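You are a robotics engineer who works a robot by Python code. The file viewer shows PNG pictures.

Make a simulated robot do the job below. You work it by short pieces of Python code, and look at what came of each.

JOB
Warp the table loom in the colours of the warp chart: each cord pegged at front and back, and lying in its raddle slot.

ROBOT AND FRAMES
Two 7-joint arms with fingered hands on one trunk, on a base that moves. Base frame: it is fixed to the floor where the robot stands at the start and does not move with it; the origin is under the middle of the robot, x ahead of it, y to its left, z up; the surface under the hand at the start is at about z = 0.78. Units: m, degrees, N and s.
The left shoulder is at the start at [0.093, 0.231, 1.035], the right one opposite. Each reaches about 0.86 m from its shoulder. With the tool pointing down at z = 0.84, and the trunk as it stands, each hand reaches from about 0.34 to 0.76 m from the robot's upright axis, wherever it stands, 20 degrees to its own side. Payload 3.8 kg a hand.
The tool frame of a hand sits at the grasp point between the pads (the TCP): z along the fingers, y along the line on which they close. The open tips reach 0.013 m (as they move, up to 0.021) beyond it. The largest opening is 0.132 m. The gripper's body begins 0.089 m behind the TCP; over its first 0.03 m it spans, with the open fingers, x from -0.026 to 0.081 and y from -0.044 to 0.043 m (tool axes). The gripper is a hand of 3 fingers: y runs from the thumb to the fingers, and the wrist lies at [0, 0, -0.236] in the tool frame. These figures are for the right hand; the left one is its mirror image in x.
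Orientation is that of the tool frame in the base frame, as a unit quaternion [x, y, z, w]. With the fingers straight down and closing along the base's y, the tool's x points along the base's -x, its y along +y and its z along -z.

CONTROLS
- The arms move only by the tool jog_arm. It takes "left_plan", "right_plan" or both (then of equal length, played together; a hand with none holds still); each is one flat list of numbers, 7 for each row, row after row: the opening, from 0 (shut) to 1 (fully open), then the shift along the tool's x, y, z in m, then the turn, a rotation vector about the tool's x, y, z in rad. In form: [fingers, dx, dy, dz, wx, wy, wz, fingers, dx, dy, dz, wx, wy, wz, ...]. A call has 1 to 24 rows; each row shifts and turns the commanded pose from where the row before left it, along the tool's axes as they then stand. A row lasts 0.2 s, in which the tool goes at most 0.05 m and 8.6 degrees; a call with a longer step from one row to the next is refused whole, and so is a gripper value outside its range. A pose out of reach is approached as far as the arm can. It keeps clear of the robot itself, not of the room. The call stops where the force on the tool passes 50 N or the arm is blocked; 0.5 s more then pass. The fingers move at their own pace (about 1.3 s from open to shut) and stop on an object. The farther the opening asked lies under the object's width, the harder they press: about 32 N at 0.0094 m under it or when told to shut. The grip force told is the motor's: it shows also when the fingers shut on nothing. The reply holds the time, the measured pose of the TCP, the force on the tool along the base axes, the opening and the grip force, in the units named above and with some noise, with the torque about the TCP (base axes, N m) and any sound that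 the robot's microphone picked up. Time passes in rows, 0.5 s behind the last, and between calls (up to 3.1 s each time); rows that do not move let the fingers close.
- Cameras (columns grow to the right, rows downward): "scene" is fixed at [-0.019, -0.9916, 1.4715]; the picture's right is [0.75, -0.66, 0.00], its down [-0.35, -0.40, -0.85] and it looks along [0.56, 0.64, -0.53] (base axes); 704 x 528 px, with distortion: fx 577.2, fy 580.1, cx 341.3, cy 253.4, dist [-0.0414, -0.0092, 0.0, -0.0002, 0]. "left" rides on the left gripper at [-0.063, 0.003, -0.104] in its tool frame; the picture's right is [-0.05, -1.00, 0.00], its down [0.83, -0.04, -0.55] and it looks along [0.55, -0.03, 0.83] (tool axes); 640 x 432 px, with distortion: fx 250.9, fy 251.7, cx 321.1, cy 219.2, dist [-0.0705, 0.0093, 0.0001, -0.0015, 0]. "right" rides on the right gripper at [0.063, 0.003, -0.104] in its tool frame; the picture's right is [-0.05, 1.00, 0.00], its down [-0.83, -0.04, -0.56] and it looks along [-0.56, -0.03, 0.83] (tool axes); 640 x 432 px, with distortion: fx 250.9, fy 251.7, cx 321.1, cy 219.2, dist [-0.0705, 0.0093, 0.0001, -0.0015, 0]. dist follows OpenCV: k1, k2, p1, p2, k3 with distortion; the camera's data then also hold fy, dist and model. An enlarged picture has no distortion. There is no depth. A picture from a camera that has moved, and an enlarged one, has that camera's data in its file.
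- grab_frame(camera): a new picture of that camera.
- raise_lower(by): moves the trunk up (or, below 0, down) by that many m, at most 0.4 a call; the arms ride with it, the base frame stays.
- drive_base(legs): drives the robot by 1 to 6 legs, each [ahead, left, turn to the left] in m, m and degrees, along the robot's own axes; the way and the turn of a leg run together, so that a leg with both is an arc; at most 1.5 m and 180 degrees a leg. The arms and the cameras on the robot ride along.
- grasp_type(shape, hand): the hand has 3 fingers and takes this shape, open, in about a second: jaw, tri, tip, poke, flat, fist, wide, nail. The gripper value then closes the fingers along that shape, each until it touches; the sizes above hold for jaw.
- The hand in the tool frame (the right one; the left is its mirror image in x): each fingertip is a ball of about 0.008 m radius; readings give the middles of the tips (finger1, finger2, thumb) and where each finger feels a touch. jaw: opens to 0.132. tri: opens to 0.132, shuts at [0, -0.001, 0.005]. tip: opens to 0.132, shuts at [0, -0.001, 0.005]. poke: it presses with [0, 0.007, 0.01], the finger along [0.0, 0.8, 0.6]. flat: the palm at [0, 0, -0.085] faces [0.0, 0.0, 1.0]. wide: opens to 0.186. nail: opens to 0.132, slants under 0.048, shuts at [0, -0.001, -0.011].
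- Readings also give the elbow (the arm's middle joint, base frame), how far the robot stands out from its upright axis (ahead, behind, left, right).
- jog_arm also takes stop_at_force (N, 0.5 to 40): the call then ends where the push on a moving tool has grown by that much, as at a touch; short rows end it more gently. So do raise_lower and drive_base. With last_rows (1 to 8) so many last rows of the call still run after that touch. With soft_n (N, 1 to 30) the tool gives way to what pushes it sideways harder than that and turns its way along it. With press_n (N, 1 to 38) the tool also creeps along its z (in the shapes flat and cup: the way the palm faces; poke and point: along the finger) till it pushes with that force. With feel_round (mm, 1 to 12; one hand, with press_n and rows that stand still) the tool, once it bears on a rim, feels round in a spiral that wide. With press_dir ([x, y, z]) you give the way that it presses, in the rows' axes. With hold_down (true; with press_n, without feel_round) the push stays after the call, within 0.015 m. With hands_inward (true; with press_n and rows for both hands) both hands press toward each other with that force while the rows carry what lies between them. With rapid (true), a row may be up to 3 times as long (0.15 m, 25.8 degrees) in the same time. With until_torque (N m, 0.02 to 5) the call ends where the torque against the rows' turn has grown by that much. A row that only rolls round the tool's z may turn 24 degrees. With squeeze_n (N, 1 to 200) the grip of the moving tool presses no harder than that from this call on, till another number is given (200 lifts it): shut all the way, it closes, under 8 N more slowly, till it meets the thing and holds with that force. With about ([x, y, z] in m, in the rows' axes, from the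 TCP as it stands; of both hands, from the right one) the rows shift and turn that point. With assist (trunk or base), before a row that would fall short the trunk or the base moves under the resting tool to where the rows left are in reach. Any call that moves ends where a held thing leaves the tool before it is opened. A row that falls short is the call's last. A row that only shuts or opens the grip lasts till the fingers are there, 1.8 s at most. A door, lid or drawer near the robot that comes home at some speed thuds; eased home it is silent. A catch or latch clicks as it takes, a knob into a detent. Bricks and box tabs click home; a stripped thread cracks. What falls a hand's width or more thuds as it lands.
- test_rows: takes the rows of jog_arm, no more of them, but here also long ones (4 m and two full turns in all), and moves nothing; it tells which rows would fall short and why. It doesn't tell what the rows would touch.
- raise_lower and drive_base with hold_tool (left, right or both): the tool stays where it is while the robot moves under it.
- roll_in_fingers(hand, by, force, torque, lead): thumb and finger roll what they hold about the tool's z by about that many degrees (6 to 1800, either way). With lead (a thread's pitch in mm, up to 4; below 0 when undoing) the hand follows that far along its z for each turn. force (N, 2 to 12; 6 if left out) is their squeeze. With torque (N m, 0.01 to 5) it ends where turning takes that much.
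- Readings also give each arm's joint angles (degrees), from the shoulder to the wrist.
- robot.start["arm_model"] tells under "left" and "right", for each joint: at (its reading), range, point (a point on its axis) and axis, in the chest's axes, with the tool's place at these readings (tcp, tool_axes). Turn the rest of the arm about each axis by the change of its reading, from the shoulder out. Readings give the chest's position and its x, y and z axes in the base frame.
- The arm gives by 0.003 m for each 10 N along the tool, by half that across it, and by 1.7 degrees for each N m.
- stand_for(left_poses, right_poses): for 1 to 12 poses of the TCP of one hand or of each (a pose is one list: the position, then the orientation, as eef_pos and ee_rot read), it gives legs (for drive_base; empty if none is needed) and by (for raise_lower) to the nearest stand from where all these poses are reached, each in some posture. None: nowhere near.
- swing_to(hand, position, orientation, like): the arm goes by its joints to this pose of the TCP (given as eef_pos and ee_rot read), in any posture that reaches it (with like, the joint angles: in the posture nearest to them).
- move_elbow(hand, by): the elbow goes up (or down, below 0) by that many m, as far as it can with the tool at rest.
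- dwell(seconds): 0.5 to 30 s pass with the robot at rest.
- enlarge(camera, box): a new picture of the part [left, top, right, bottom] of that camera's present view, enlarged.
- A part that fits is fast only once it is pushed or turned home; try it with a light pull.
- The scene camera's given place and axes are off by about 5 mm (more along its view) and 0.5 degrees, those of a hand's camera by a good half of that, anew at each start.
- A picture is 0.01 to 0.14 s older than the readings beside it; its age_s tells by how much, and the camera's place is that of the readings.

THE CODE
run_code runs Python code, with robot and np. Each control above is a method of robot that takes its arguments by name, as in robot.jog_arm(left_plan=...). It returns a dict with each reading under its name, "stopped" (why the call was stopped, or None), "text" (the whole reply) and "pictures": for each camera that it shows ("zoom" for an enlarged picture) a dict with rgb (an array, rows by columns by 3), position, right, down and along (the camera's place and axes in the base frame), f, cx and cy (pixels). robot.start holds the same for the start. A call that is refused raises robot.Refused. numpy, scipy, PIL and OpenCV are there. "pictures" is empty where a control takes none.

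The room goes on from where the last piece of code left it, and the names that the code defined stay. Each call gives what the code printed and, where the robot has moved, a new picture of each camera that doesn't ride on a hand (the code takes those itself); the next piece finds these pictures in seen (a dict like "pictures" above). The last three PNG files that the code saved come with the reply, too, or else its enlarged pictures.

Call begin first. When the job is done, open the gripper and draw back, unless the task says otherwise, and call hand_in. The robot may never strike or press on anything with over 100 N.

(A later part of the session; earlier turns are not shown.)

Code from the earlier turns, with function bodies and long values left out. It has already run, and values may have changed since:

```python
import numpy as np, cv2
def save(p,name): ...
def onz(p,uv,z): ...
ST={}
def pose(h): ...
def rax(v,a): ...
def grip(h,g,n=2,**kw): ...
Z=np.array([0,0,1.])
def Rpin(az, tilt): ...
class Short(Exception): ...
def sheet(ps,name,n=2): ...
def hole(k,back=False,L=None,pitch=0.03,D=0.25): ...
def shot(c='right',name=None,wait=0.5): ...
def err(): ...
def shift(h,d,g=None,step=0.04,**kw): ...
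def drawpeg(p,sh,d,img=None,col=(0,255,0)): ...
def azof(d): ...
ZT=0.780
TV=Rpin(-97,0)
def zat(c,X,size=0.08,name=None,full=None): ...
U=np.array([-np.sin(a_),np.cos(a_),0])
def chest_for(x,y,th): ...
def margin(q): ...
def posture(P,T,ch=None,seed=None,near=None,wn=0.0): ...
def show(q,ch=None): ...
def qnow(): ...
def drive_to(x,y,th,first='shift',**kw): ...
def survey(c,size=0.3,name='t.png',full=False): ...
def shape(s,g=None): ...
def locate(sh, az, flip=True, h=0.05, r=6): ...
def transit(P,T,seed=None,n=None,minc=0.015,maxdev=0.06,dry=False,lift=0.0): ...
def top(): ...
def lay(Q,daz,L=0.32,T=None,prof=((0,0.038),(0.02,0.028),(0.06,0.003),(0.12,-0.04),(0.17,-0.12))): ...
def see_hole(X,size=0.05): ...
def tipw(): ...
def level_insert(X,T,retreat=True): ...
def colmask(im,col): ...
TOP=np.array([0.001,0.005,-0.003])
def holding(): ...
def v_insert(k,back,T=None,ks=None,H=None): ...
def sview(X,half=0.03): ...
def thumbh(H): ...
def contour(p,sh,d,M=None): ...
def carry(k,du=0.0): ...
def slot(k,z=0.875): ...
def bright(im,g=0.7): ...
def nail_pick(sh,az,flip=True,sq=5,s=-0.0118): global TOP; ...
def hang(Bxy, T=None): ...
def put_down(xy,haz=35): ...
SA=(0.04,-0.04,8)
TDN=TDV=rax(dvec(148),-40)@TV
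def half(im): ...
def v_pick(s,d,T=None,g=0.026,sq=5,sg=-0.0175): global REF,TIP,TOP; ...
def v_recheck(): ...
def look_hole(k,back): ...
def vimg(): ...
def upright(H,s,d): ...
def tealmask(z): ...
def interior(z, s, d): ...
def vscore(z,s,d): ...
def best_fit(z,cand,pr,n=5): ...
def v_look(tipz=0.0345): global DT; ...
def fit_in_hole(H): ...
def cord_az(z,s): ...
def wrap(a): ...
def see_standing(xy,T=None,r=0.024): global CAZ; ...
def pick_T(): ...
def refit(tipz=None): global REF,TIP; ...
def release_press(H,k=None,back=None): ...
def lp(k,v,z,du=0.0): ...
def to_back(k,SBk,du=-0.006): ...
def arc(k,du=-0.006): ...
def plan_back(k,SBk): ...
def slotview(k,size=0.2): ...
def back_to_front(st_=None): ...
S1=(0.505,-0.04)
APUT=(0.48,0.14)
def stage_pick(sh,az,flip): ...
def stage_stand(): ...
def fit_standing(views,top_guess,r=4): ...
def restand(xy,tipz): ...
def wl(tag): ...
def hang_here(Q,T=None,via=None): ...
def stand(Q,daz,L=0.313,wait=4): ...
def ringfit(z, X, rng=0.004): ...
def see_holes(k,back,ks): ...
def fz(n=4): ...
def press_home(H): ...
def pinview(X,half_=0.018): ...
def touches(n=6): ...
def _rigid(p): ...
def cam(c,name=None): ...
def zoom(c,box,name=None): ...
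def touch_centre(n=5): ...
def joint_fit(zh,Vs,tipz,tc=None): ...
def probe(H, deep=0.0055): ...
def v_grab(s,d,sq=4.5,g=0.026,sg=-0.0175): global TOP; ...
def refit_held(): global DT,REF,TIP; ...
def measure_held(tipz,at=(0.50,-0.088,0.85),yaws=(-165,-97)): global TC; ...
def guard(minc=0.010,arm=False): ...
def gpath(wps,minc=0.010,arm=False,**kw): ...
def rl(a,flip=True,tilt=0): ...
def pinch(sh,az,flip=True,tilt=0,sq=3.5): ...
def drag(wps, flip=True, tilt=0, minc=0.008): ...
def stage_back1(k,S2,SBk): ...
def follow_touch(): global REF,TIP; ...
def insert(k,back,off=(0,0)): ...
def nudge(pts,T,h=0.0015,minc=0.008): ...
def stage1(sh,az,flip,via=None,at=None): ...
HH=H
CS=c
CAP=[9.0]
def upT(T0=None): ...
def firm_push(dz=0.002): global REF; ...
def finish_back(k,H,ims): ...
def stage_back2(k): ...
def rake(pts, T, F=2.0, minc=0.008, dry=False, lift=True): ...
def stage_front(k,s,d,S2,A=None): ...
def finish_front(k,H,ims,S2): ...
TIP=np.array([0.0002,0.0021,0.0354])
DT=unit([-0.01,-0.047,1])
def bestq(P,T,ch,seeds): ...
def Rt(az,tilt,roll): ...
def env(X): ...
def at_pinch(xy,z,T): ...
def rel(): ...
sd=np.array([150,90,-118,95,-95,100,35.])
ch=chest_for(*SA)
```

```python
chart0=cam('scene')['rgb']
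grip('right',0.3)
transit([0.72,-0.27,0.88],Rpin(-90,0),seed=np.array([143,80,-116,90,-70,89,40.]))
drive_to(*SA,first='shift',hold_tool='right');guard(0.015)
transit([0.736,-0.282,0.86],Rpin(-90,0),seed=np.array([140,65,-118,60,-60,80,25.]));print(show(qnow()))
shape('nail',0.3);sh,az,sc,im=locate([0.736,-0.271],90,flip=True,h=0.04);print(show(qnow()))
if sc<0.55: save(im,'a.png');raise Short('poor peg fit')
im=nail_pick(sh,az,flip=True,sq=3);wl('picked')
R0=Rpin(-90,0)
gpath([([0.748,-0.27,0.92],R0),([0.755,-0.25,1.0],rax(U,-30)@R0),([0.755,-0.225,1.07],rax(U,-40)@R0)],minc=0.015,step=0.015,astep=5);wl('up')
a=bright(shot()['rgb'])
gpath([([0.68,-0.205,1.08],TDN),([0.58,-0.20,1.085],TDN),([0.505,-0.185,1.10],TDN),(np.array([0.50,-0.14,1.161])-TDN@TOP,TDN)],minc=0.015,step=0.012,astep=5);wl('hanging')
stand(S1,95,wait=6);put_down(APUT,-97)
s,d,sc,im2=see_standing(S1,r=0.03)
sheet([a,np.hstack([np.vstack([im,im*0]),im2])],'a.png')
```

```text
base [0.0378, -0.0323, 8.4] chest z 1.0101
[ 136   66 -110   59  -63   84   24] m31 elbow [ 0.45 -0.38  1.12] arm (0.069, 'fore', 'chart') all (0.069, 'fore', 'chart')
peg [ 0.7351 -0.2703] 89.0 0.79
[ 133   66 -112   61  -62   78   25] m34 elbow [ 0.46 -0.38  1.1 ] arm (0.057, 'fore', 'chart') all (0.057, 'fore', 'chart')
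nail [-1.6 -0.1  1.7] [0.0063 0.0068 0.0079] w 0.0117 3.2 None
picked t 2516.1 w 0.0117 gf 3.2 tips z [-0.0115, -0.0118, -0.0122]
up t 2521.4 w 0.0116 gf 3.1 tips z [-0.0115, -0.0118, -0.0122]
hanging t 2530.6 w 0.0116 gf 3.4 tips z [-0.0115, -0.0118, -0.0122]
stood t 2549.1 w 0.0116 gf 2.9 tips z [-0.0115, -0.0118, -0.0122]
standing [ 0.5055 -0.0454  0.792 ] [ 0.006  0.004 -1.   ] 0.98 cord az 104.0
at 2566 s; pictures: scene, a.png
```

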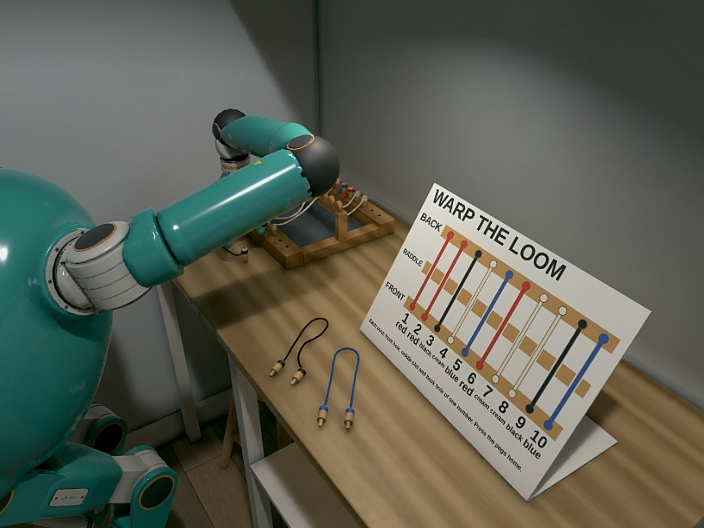

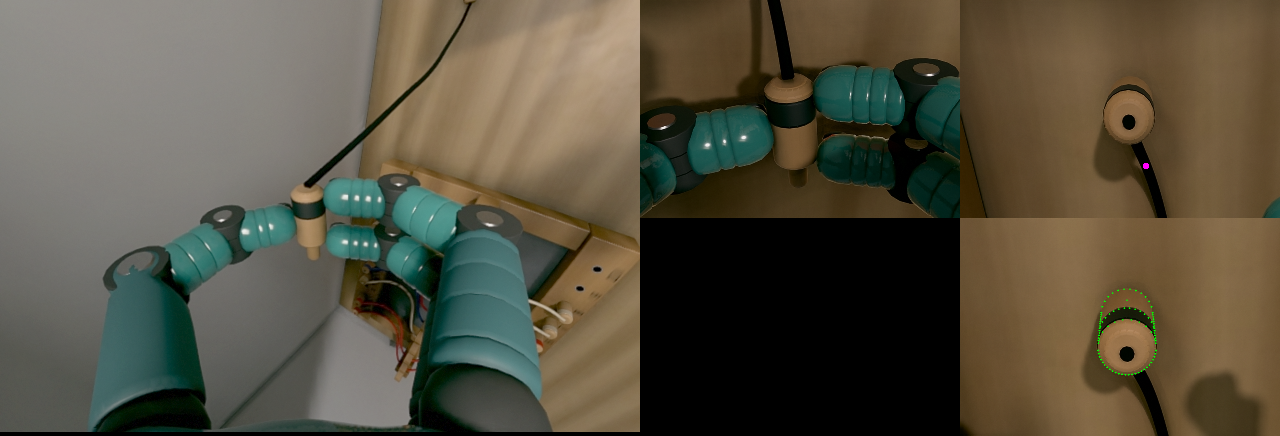

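```python
drive_to(*SA,hold_tool='right')
s,d,sc,im2=see_standing(s[:2],r=0.008)
S2=(0.485,-0.05)
stage_front(3,s,d,S2)
```

```text
base [0.0378, -0.0323, 8.4] chest z 1.01
standing [ 0.5048 -0.0466  0.792 ] [ 0.007  0.008 -1.   ] 0.93 cord az 96.0
V 0.91 tz 0.0345 w [0.0074, 0.0074, 0.0074, 0.0074] gf 4.6
joint d [-0.027 -0.027  0.999] tip [-0.0007  0.0012  0.0342] offs [ 0.7 -0.4  0.8  0.1]
  refit d [-0.03  -0.035  0.999] tip [-0.0008  0.0012  0.0339] grip [0.1 2.2 4.5] touch [-0.3  2.9] offs [ 1.1 -0.2  0.8 -0.2]
stood t 2620.4 w 0.0073 gf 4.2 tips z [0.0044, 0.0042, 0.0029]
top shift px (0, 0, 0.88) w 0.0073
holes [(3, [-1.6, 0.2], 0.97)]
probe [0.0032] [([1.4, 0.3, -2.2], [0.8, 0.9, 1.0], False), ([1.6, -0.4, -5.1], [0.7, -0.4, 3.6], False)]
top shift px (1, 4, 0.92) w 0.0073
Traceback (most recent call last):
  File "code209", line 4, in <module>
    stage_front(3,s,d,S2)
    ~~~~~~~~~~~^^^^^^^^^^
  File "code188", line 7, in stage_front
    if not ok: sheet(ims+[pinview(H)],'a.png',3);raise Short('check the insertion')
                                                 ^^^^^^^^^^^^^^^^^^^^^^^^^^^^^^^^^^
Short: check the insertion
at 2633 s; pictures: scene, v.png
```

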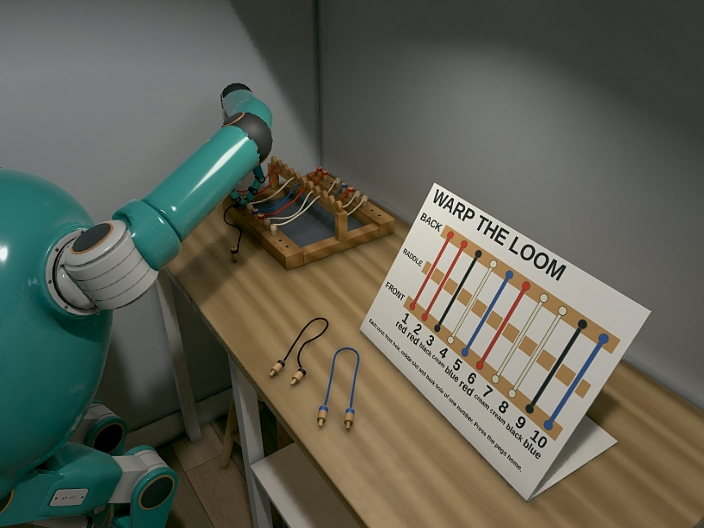

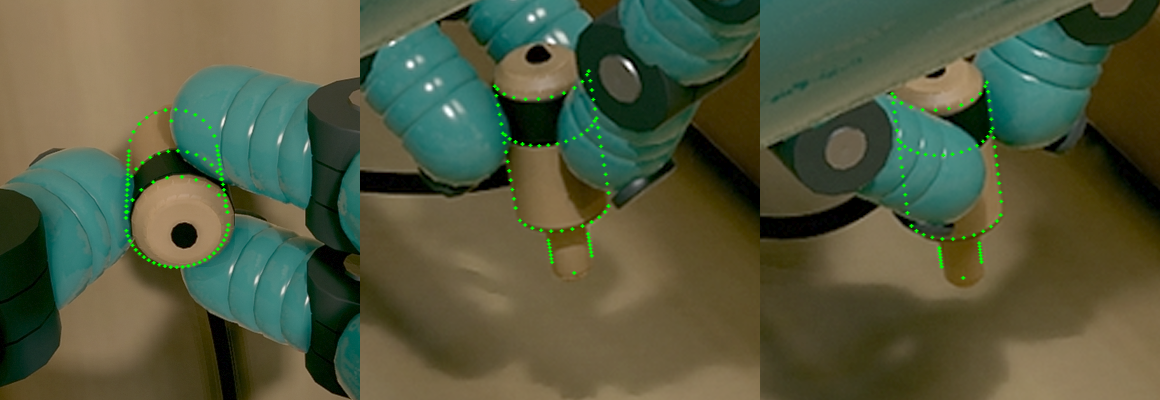

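```python
sheet([pinview(HH,0.02),IMS[1]],'a.png');print(fz(4),(tipw()-HH)*1000)
```

```text
[-0.7  0.8  2.2] [ 1.5879 -0.3516 -5.0967]
at 2634 s; pictures: scene, a.png
```

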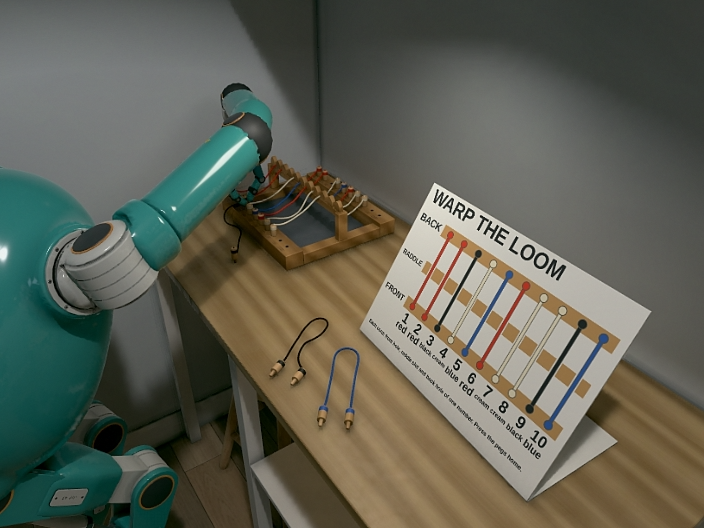

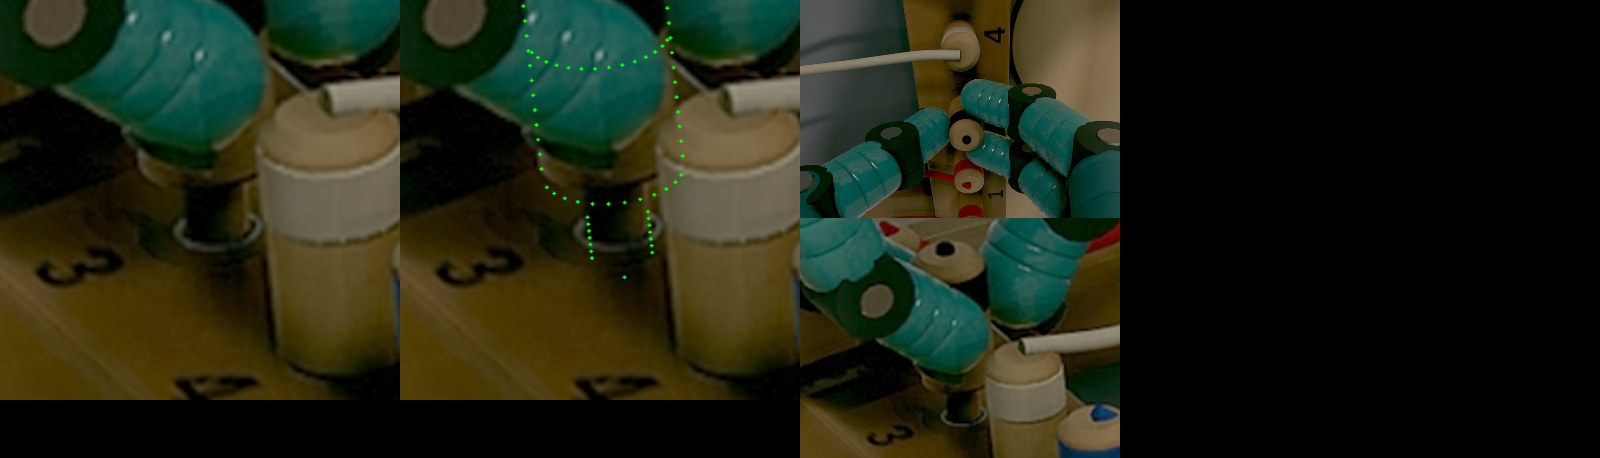

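```python
firm_push(0.002);finish_front(3,HH,IMS,S2)
```

```text
top shift px (4, 0, 0.93) w 0.0046
firm [-0.2  1.   2.7] None (4, 0, 0.93)
press: touch 0.0335 end 0.0258 ['heard: snap'] [ 0.2  0.4 -0.1]
at 2649 s; pictures: scene, a.png
```

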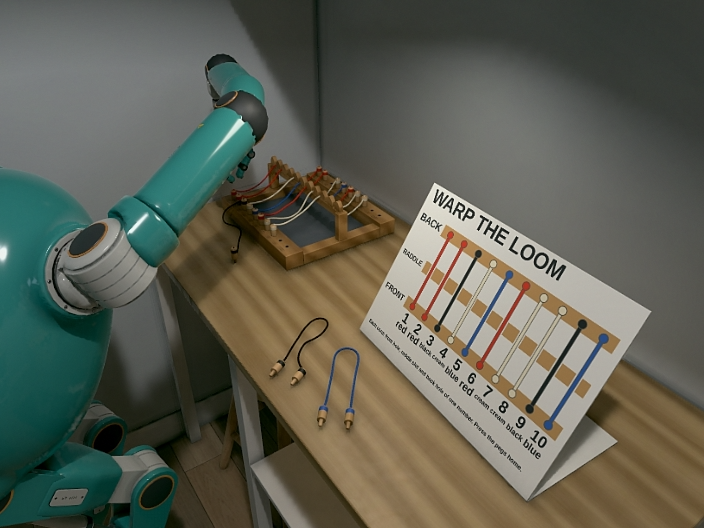

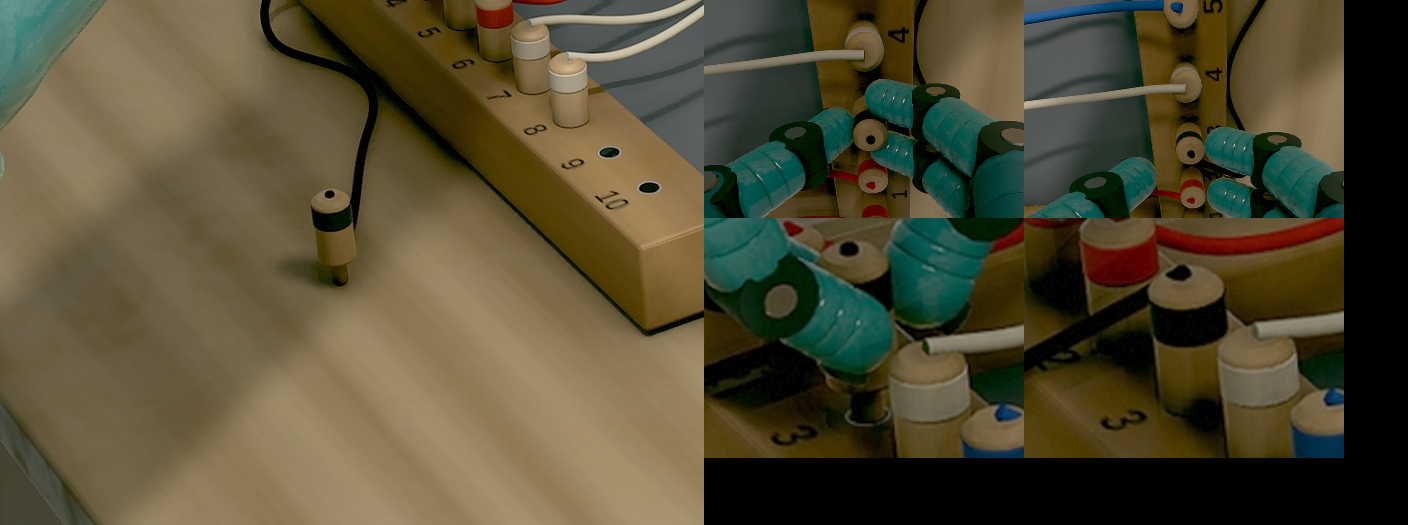

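```python
s_=open('lib36.py').read().replace("0 if tc is None else (x[0]-tc[0]*1000)/0.6]","0 if tc is None else (x[0]-tc[0]*1000)/0.6,0 if tc is None else (x[1]-tc[1]*1000)/0.2]").replace("for it in range(3):","for it in range(4):")
assert '/0.2]' in s_;exec(s_);open('lib38.py','w').write(s_)
xy=onz(CS,(340,282),ZT)[:2];print(xy)
stage_back1(3,xy,(0.105,-0.04,43))
```

```text
[ 0.4898 -0.0308]
standing [ 0.4891 -0.0307  0.792 ] [ 0.001  0.003 -1.   ] 0.97 cord az 48.0
V 0.99 tz 0.0337 w [0.008, 0.008, 0.008, 0.008] gf 4.2
joint d [ 0.008 -0.034  0.999] tip [0.0016 0.0026 0.0334] offs [ 1.3  0.3  1.  -0.6]
  refit d [ 0.011 -0.043  0.999] tip [0.0018 0.0028 0.0327] grip [1.5 4.1 3.2] touch [1.7 4.1] offs [ 1.6  1.   1.3 -0.3]
base [0.0938, -0.0419, 27.8] chest z 1.0101
base [0.1078, -0.0409, 42.8] chest z 1.011
[156  80 -90 109 -83 110 106] m5 elbow [ 0.61 -0.18  1.19] arm (0.067, 'fore', 'shelf') all (0.056, 'hand0', 'shelf')
[132  76 -92  58 -75  97  59] m17 elbow [ 0.65 -0.15  1.11] arm (0.068, 'fore', 'backwall') all (0.015, 'hand10', 'backwall')
top shift px (-4, -1, 0.73) w 0.0084
at 2698 s; pictures: scene, v.png, b.png
```

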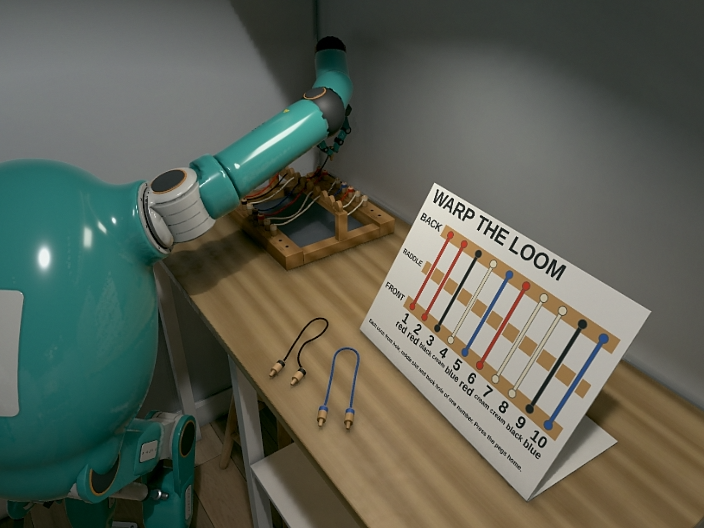

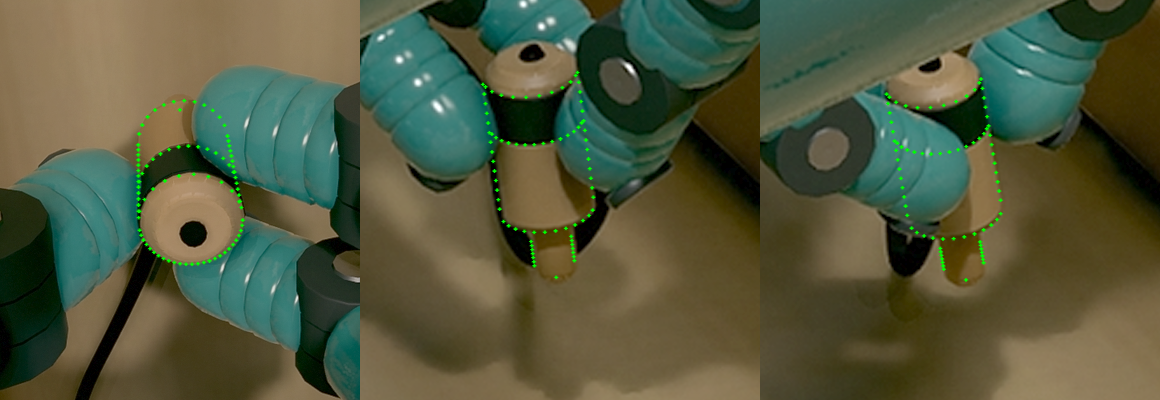

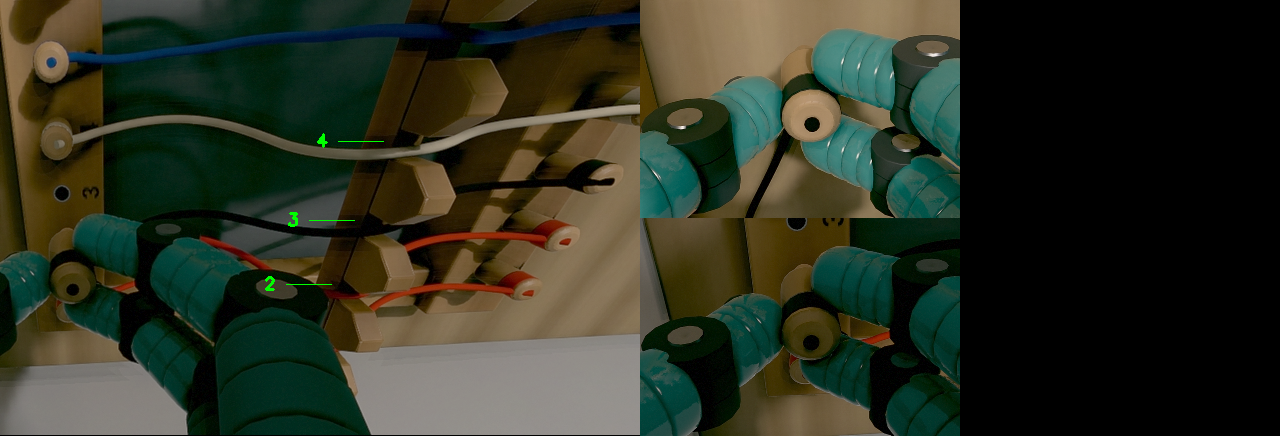

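```python
def stage_back2(k):
    CAP[0]=4.8
    try: follow_touch();H,ok,ims=insert(k,True)
    finally: CAP[0]=9.0
    globals()['IMS']=ims
    if not ok: save(np.vstack([pinview(H),np.pad(np.hstack(ims),((0,0),(0,160),(0,0)))]),'a.png');raise Short('check the insertion')
    finish_back(k,H,ims)
def stage_front(k,s,d,S2,A=None):
    im=v_grab(s,d);save(im,'v.png')
    hang(APUT if A is None else A);stand(S2,azof(hole(k)-np.array([*S2,0])),wait=6)
    transit(hole(k)-TV@TIP+Z*0.06+U*0.01,TV);holding()
    follow_touch();H,ok,ims=insert(k,False);globals()['IMS']=ims
    if not ok: save(np.vstack([pinview(H),np.pad(np.hstack(ims),((0,0),(0,160),(0,0)))]),'a.png');raise Short('check the insertion')
    finish_front(k,H,ims,S2)
stage_back2(3)
```

```text
top shift px (-4, -1, 0.73) w 0.0084
holes [(3, [-1.3, 0.9], 0.97)]
probe [0.0053] [([1.0, -1.3, 0.4], [0.9, -0.5, 0.0], False), ([0.4, -0.8, -2.6], [0.0, -0.6, 1.6], False)]
top shift px (1, 4, 0.89) w 0.0084
Traceback (most recent call last):
  File "code213", line 15, in <module>
    stage_back2(3)
    ~~~~~~~~~~~^^^
  File "code213", line 6, in stage_back2
    if not ok: save(np.vstack([pinview(H),np.pad(np.hstack(ims),((0,0),(0,160),(0,0)))]),'a.png');raise Short('check the insertion')
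                                                 ~~~~~~~~~^^^^^
ValueError: all the input array dimensions except for the concatenation axis must match exactly, but along dimension 0, the array at index 0 has size 436 and the array at index 1 has size 458
at 2709 s; pictures: scene, 3581_zoom.png, 3582_zoom.png, 3584_zoom.png
```

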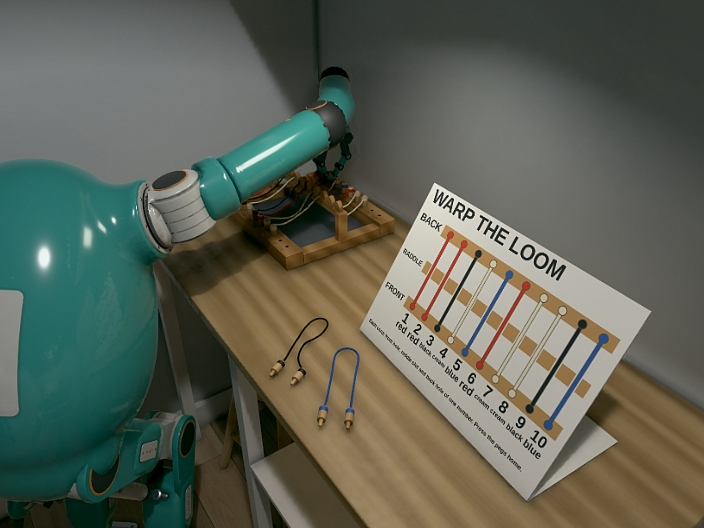

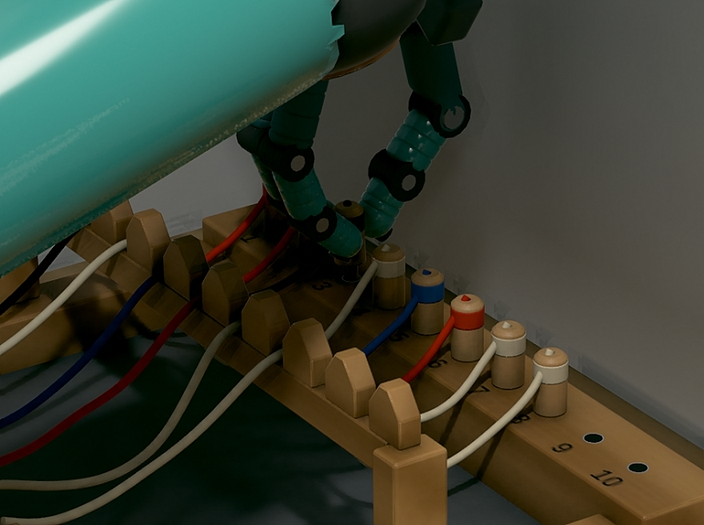

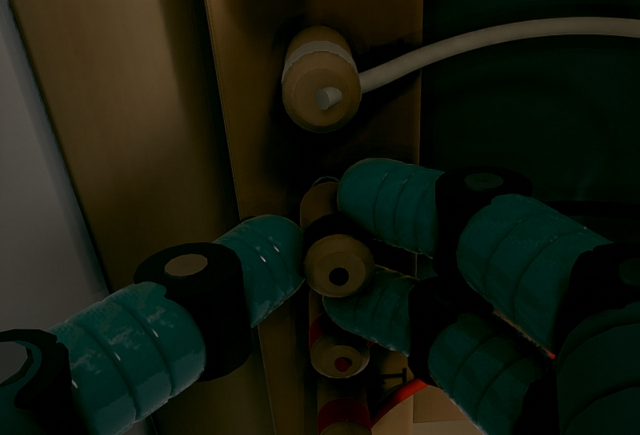

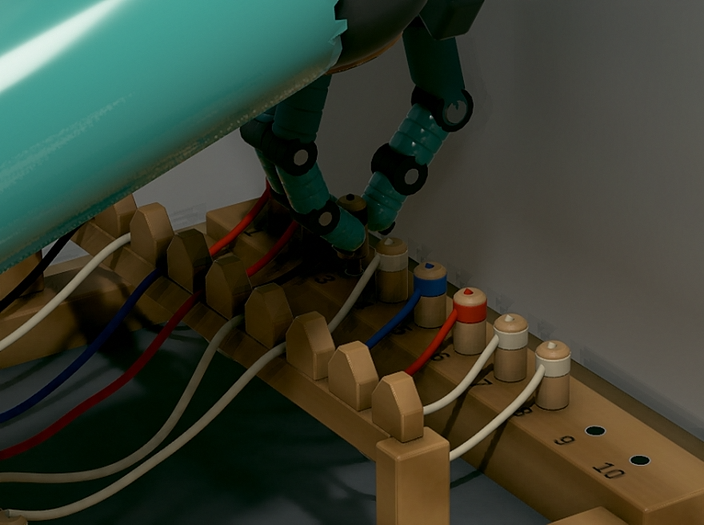

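```python
def lift_(im,g=0.55):
    x=im.astype(np.float32);x=x/np.percentile(x,98);return (np.clip(x,0,1)**g*255).astype(np.uint8)
def pinview(X,half_=0.018):
    c=sview(X+Z*0.004,half_);p,R=pose('right');im=lift_(c['rgb'])
    return np.hstack([im,drawpeg(c,p+R@(TIP-DT*0.012),R@DT,im)])
def stage_back2(k):
    CAP[0]=4.8
    try: follow_touch();H,ok,ims=insert(k,True)
    finally: CAP[0]=9.0
    globals()['IMS']=ims
    if not ok: sheet([pinview(H),ims[1]],'a.png');raise Short('check the insertion')
    finish_back(k,H,ims)
def stage_front(k,s,d,S2,A=None):
    im=v_grab(s,d);save(im,'v.png')
    hang(APUT if A is None else A);stand(S2,azof(hole(k)-np.array([*S2,0])),wait=6)
    transit(hole(k)-TV@TIP+Z*0.06+U*0.01,TV);holding()
    follow_touch();H,ok,ims=insert(k,False);globals()['IMS']=ims
    if not ok: sheet([pinview(H),ims[1]],'a.png');raise Short('check the insertion')
    finish_front(k,H,ims,S2)
sheet([pinview(HH,0.02),lift_(vimg()['rgb'])],'a.png');print(fz(4),(tipw()-HH)*1000)
```

```text
[-0.6 -1.1  2. ] [ 0.3718 -0.7923 -2.5531]
at 2710 s; pictures: scene, a.png
```

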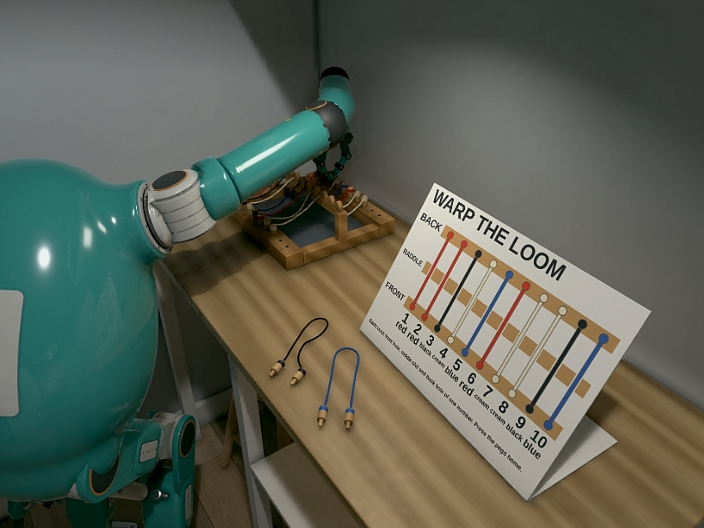

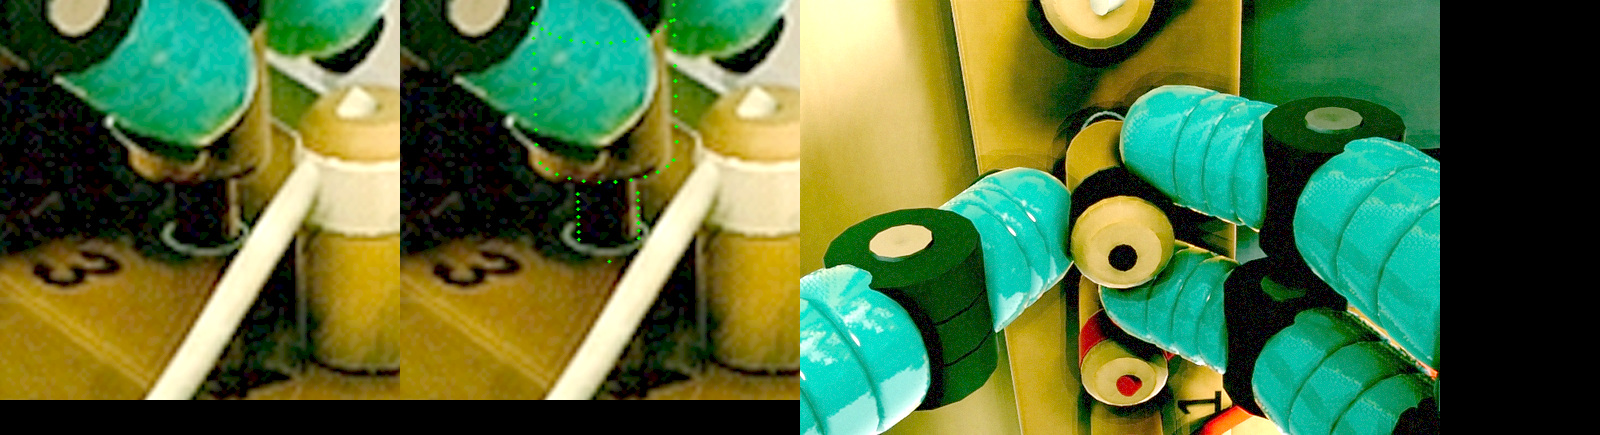

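```python
firm_push(0.003);sheet([pinview(HH,0.02),lift_(vimg()['rgb'])],'a.png');print((tipw()-HH)*1000,ST['right_width'])
```

```text
top shift px (3, -2, 0.96) w 0.0071
firm [-0.7 -0.3  3.1] None (3, -2, 0.96)
[ 1.5718 -0.4923 -5.5531] 0.0071
at 2713 s; pictures: scene, a.png
```

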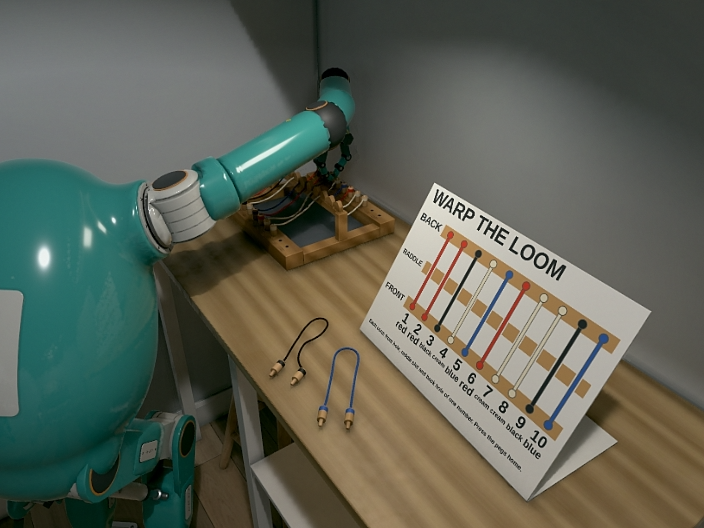

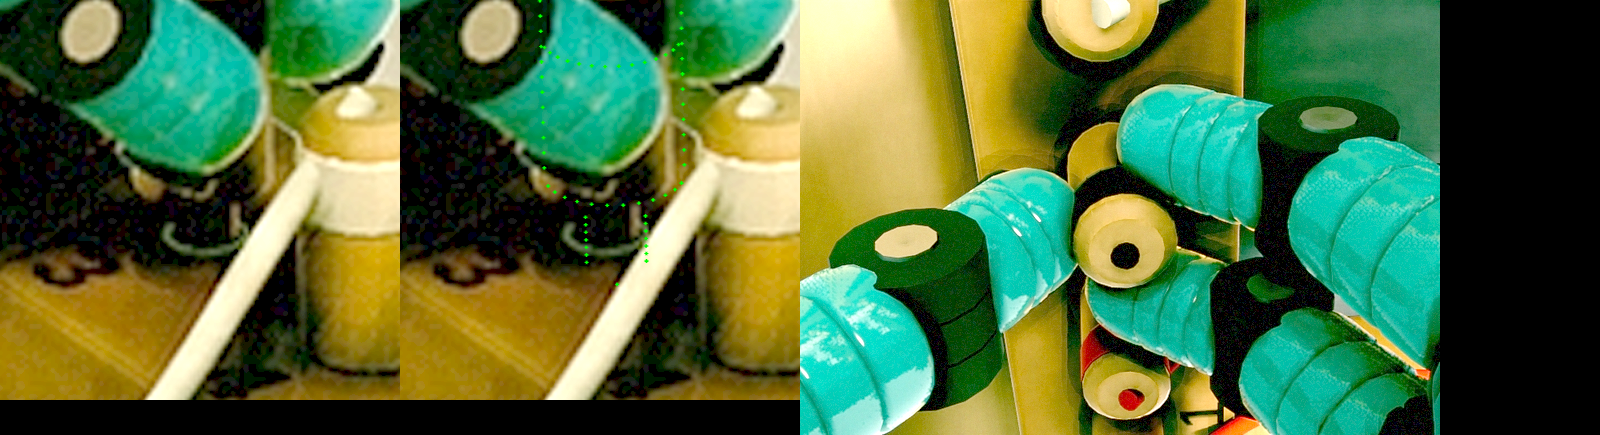

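```python
finish_back(3,HH,IMS)
back_to_front()
drive_to(-0.03,-0.10,-12,first='turn',hold_tool='right')
shape('tip',0.9);transit([0.44,-0.40,0.95],Rpin(-90,18))
z=survey([0.42,-0.42],0.32,full=True);print(show(qnow()))
```

```text
press: touch 0.0337 end 0.0261 ['heard: snap'] [-0.1  1.5 -0.1]
base [0.09, -0.0372, 24.9] chest z 1.0118
base [0.037, -0.0417, 7.7] chest z 1.0103
base [-0.01, -0.0818, -12.2] chest z 1.0108
[148  69 -95 104 -75 102  50] m12 elbow [ 0.23 -0.54  1.17] arm (0.178, 'fore', 'shelf') all (0.124, 'hand10', 'chart')
at 2752 s; pictures: scene, a.png, t.png
```

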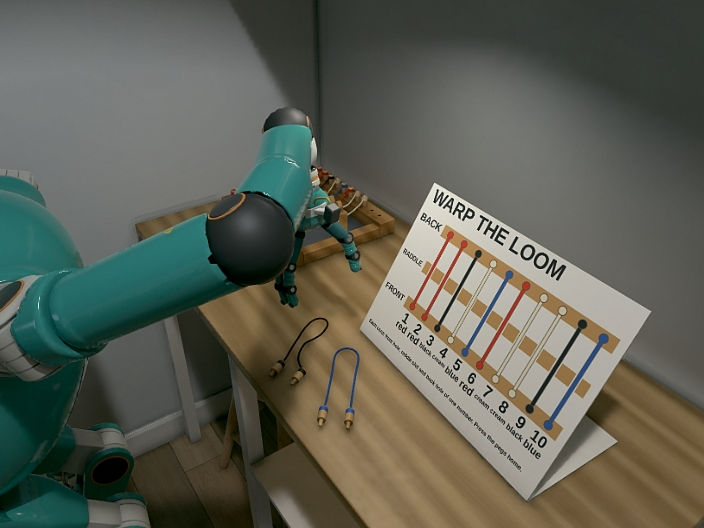

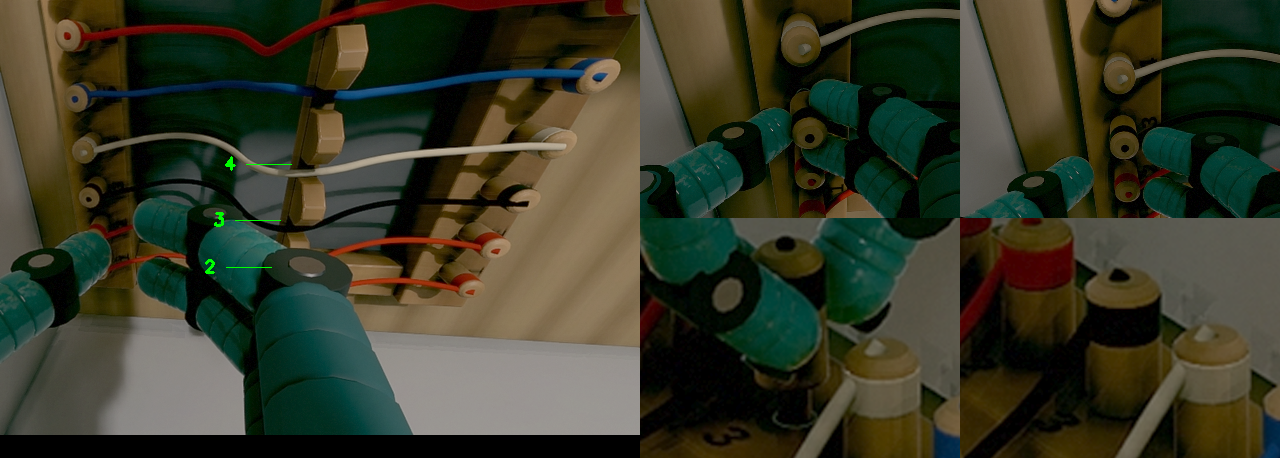

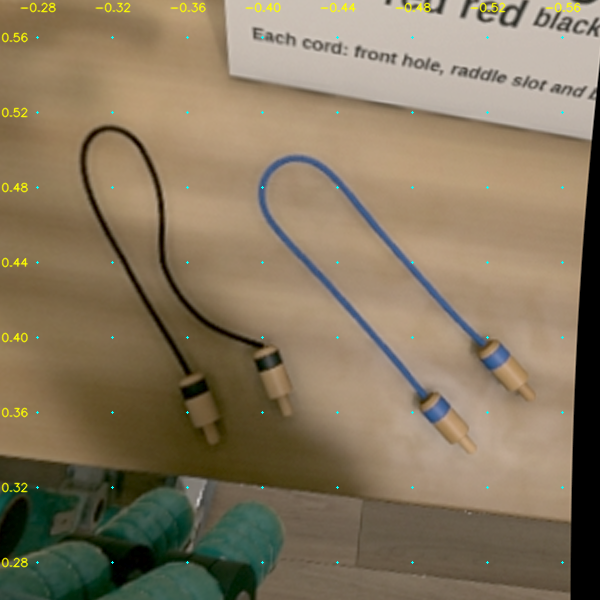

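```python
for w in ((0.366,-0.366,197),(0.39,-0.32,170),(0.42,-0.26,135),(0.45,-0.18,105),(0.46,-0.10,95)):
    print(w,show(posture(np.array([w[0],w[1],0.796]),rl(w[2]))))
shape('tip',0.3);sh,az,sc,im=locate([0.355,-0.370],197,flip=True);save(im,'a.png')
if sc<0.55: raise Short('fit')
az=az%360
pinch(sh,az,sq=3)
drag([(0.39,-0.32,170),(0.42,-0.26,135),(0.45,-0.18,105),(0.465,-0.07,95)])
grip('right',0.2);shift('right',[0,0,0.05],step=0.015)
drive_to(*SA,first='turn',hold_tool='right')
c=zat('scene',np.array([0.43,-0.25,0.79]),0.4);CS=c;save(bright(c['rgb']),'b.png')
```

```text
(0.366, -0.366, 197) [127  82 -93 127 -80  75 -49] m17 elbow [ 0.19 -0.61  1.1 ] arm (0.216, 'fore', 'table') all (0.047, 'hand9', 'table')
(0.39, -0.32, 170) [126  73 -90 123 -81  76 -16] m20 elbow [ 0.23 -0.58  1.09] arm (0.215, 'fore', 'table') all (0.047, 'hand9', 'table')
(0.42, -0.26, 135) [127  60 -89 116 -82  77  25] m27 elbow [ 0.29 -0.53  1.09] arm (0.214, 'fore', 'table') all (0.047, 'hand9', 'table')
(0.45, -0.18, 105) [130  45 -88 104 -82  78  59] m37 elbow [ 0.33 -0.46  1.08] arm (0.214, 'fore', 'table') all (0.046, 'hand10', 'frame')
(0.46, -0.1, 95) [134  31 -91  93 -78  77  71] m35 elbow [ 0.35 -0.38  1.09] arm (0.204, 'fore', 'frame') all (0.033, 'hand10', 'frame')
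peg [ 0.3536 -0.3708] -159.3 0.76
pinch p [ 0.3629 -0.3669  0.7958] F [-0.1, 0.5, -0.4] w 0.0105 gf 3.0 tipz [0.0101 0.0104 0.0129] touch [[0.0114, 0.0065, 0.0059], [-0.0099, 0.006, 0.0064], [0.0002, -0.0068, 0.006]] 
dragged p [ 0.4652 -0.0677  0.7965] F [-0.4, -0.5, 1.4] w 0.0102 gf 3.5 tipz [0.0107 0.0122 0.0143] touch [[0.0115, 0.0074, 0.0082], [-0.0124, 0.0041, 0.0085], [0.0011, -0.0052, 0.0066]] 
base [0.0437, -0.0384, 7.7] chest z 1.0105
at 2787 s; pictures: scene, a.png, b.png
```

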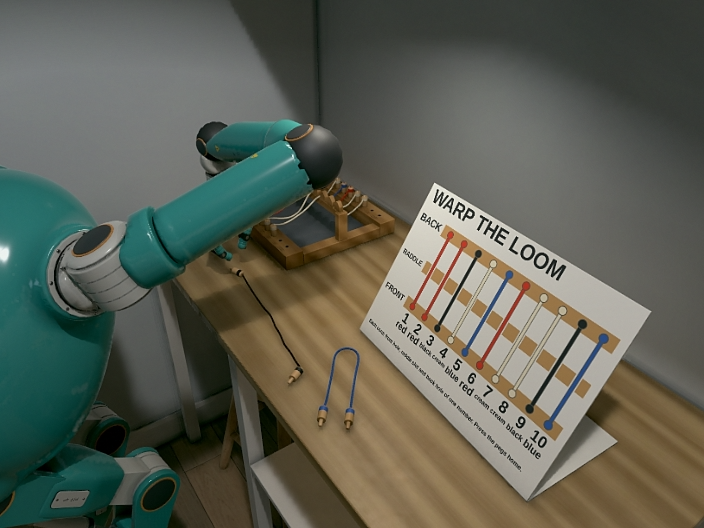

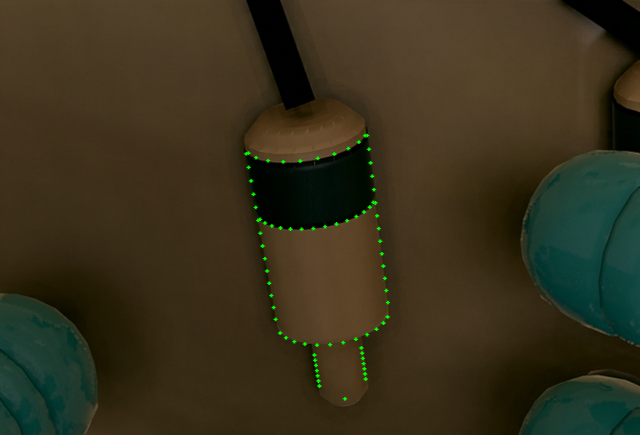

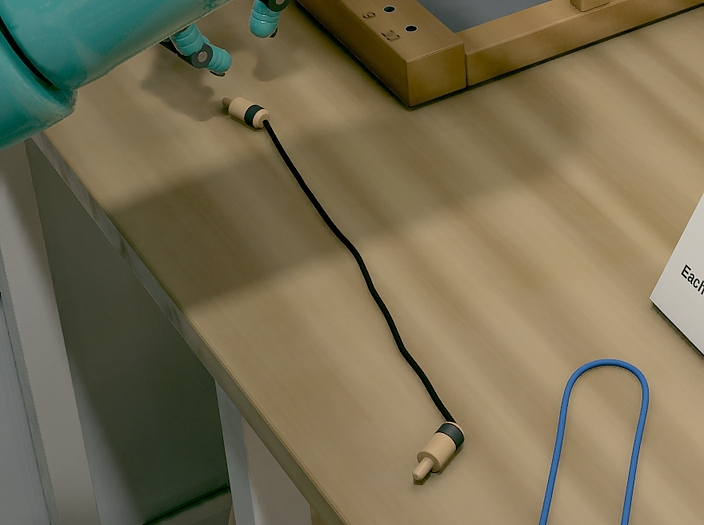

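```python
s,d=stage1([0.464,-0.057],92,True,via=(0.49,-0.12),at=(0.50,-0.09))
```

```text
peg [ 0.4641 -0.0572] 100.2 0.38
Traceback (most recent call last):
  File "code218", line 1, in <module>
    s,d=stage1([0.464,-0.057],92,True,via=(0.49,-0.12),at=(0.50,-0.09))
        ~~~~~~^^^^^^^^^^^^^^^^^^^^^^^^^^^^^^^^^^^^^^^^^^^^^^^^^^^^^^^^^
Short: poor peg fit
at 2792 s; pictures: scene, a.png
```

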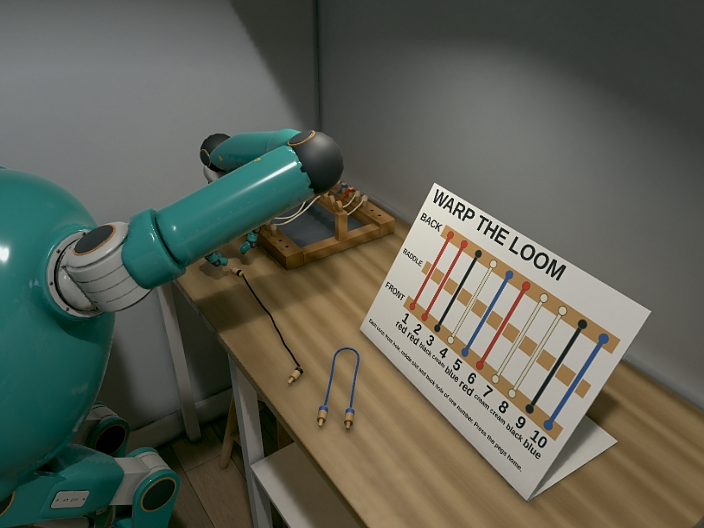

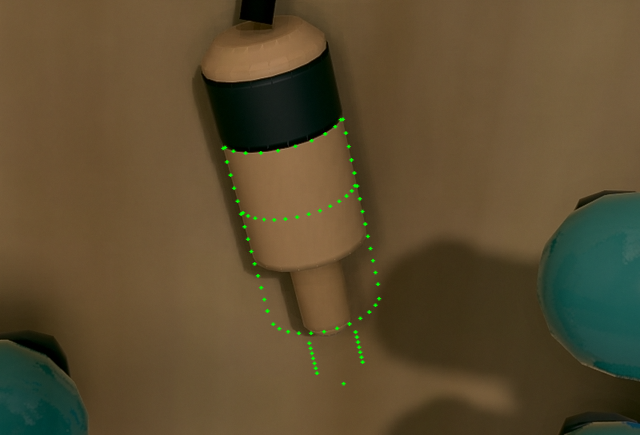

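```python
s,d=stage1([0.4655,-0.065],100,True,via=(0.49,-0.12),at=(0.50,-0.09))
```

```text
peg [ 0.4639 -0.0632] 99.8 0.72
nail [0.1 0.4 2.7] [0.0068 0.006  0.0081] w 0.0107 2.8 None
picked t 2804.3 w 0.0107 gf 2.8 tips z [-0.011, -0.0102, -0.0121]
up t 2805.9 w 0.0107 gf 2.8 tips z [-0.011, -0.0102, -0.0121]
tilted t 2808.2 w 0.0101 gf 2.5 tips z [-0.0091, -0.0102, -0.0121]
hanging t 2812.3 w 0.0107 gf 3.2 tips z [-0.0111, -0.0117, -0.0121]
stood t 2829.5 w 0.01 gf 3.4 tips z [-0.0111, -0.0109, -0.0121]
standing [ 0.507  -0.0416  0.792 ] [ 0.004  0.003 -1.   ] 0.94 cord az 104.0
at 2846 s; pictures: scene, a.png
```

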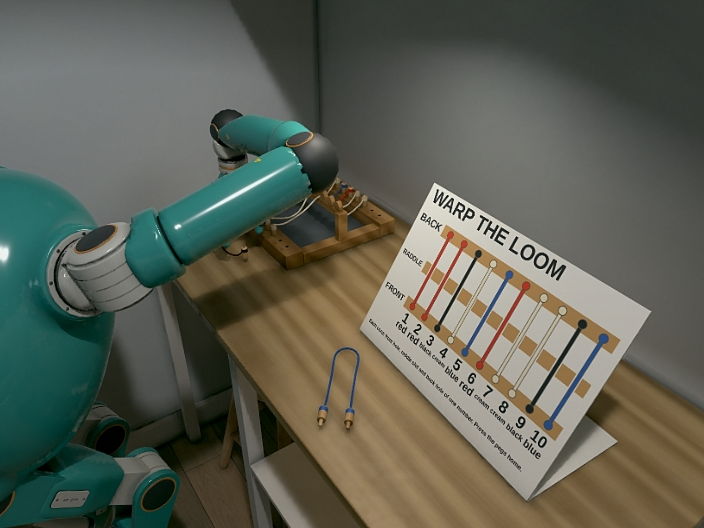

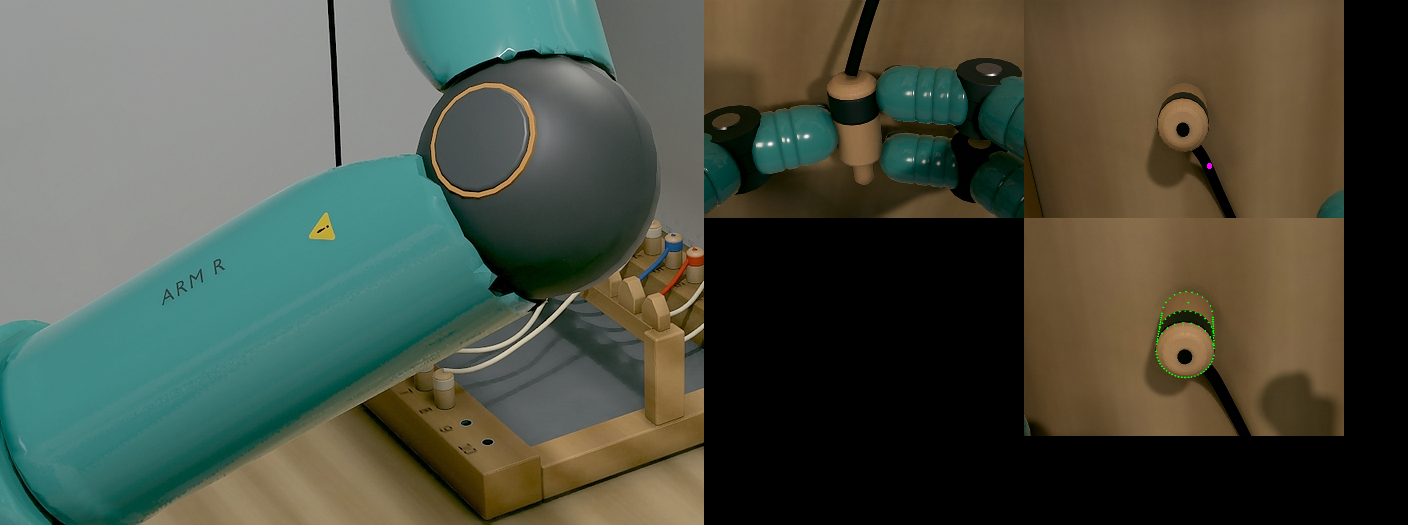

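```python
S2=(0.465,-0.195)
q=posture(np.array([S2[0],S2[1],1.16]),TDV);print(show(q),show(posture(np.array([S2[0],S2[1],1.12]),TDV)))
if q is None or margin(q)<8: raise Short('reach')
stage_front(9,s,d,S2)
```

```text
[145 102 -54 114 -51  89  77] m24 elbow [ 0.3  -0.53  1.14] arm (0.122, 'fore', 'shelf') all (0.103, 'hand0', 'shelf') [146 107 -60 122 -51  82  75] m22 elbow [ 0.28 -0.54  1.13] arm (0.139, 'fore', 'shelf') all (0.113, 'hand0', 'shelf')
V 0.88 tz 0.0340 w [0.0079, 0.0079, 0.0079, 0.0079] gf 4.9
joint d [-0.013 -0.134  0.991] tip [-0.0001  0.0014  0.0335] offs [0.3 0.5 1.8 0.6]
  refit d [-0.016 -0.123  0.992] tip [-0.0003  0.0019  0.0337] grip [0.2 5.5 4.4] touch [-0.5  5.8] offs [0.4 0.3 2.2 0.2]
stood t 2901.1 w 0.0078 gf 4.6 tips z [0.0043, 0.0039, 0.0025]
top shift px (0, -1, 0.96) w 0.0078
holes [(9, [-1.9, 0.5], 0.96), (10, [-2.2, 0.3], 0.96)]
holes [(10, [-1.7, 0.2], 0.96)]
rest [-1.9  0.1  5.9]
probe [0.0024] [([1.2, -1.1, -2.2], [0.1, -1.2, 1.1], False), ([2.0, -0.2, -6.2], [-0.6, -1.3, 0.8], False)]
top shift px (-2, 7, 0.66) w 0.0029
Traceback (most recent call last):
  File "code220", line 4, in <module>
    stage_front(9,s,d,S2)
    ~~~~~~~~~~~^^^^^^^^^^
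  File "code214", line 18, in stage_front
    if not ok: sheet([pinview(H),ims[1]],'a.png');raise Short('check the insertion')
                                                  ^^^^^^^^^^^^^^^^^^^^^^^^^^^^^^^^^^
Short: check the insertion
at 2914 s; pictures: scene, v.png, a.png
```

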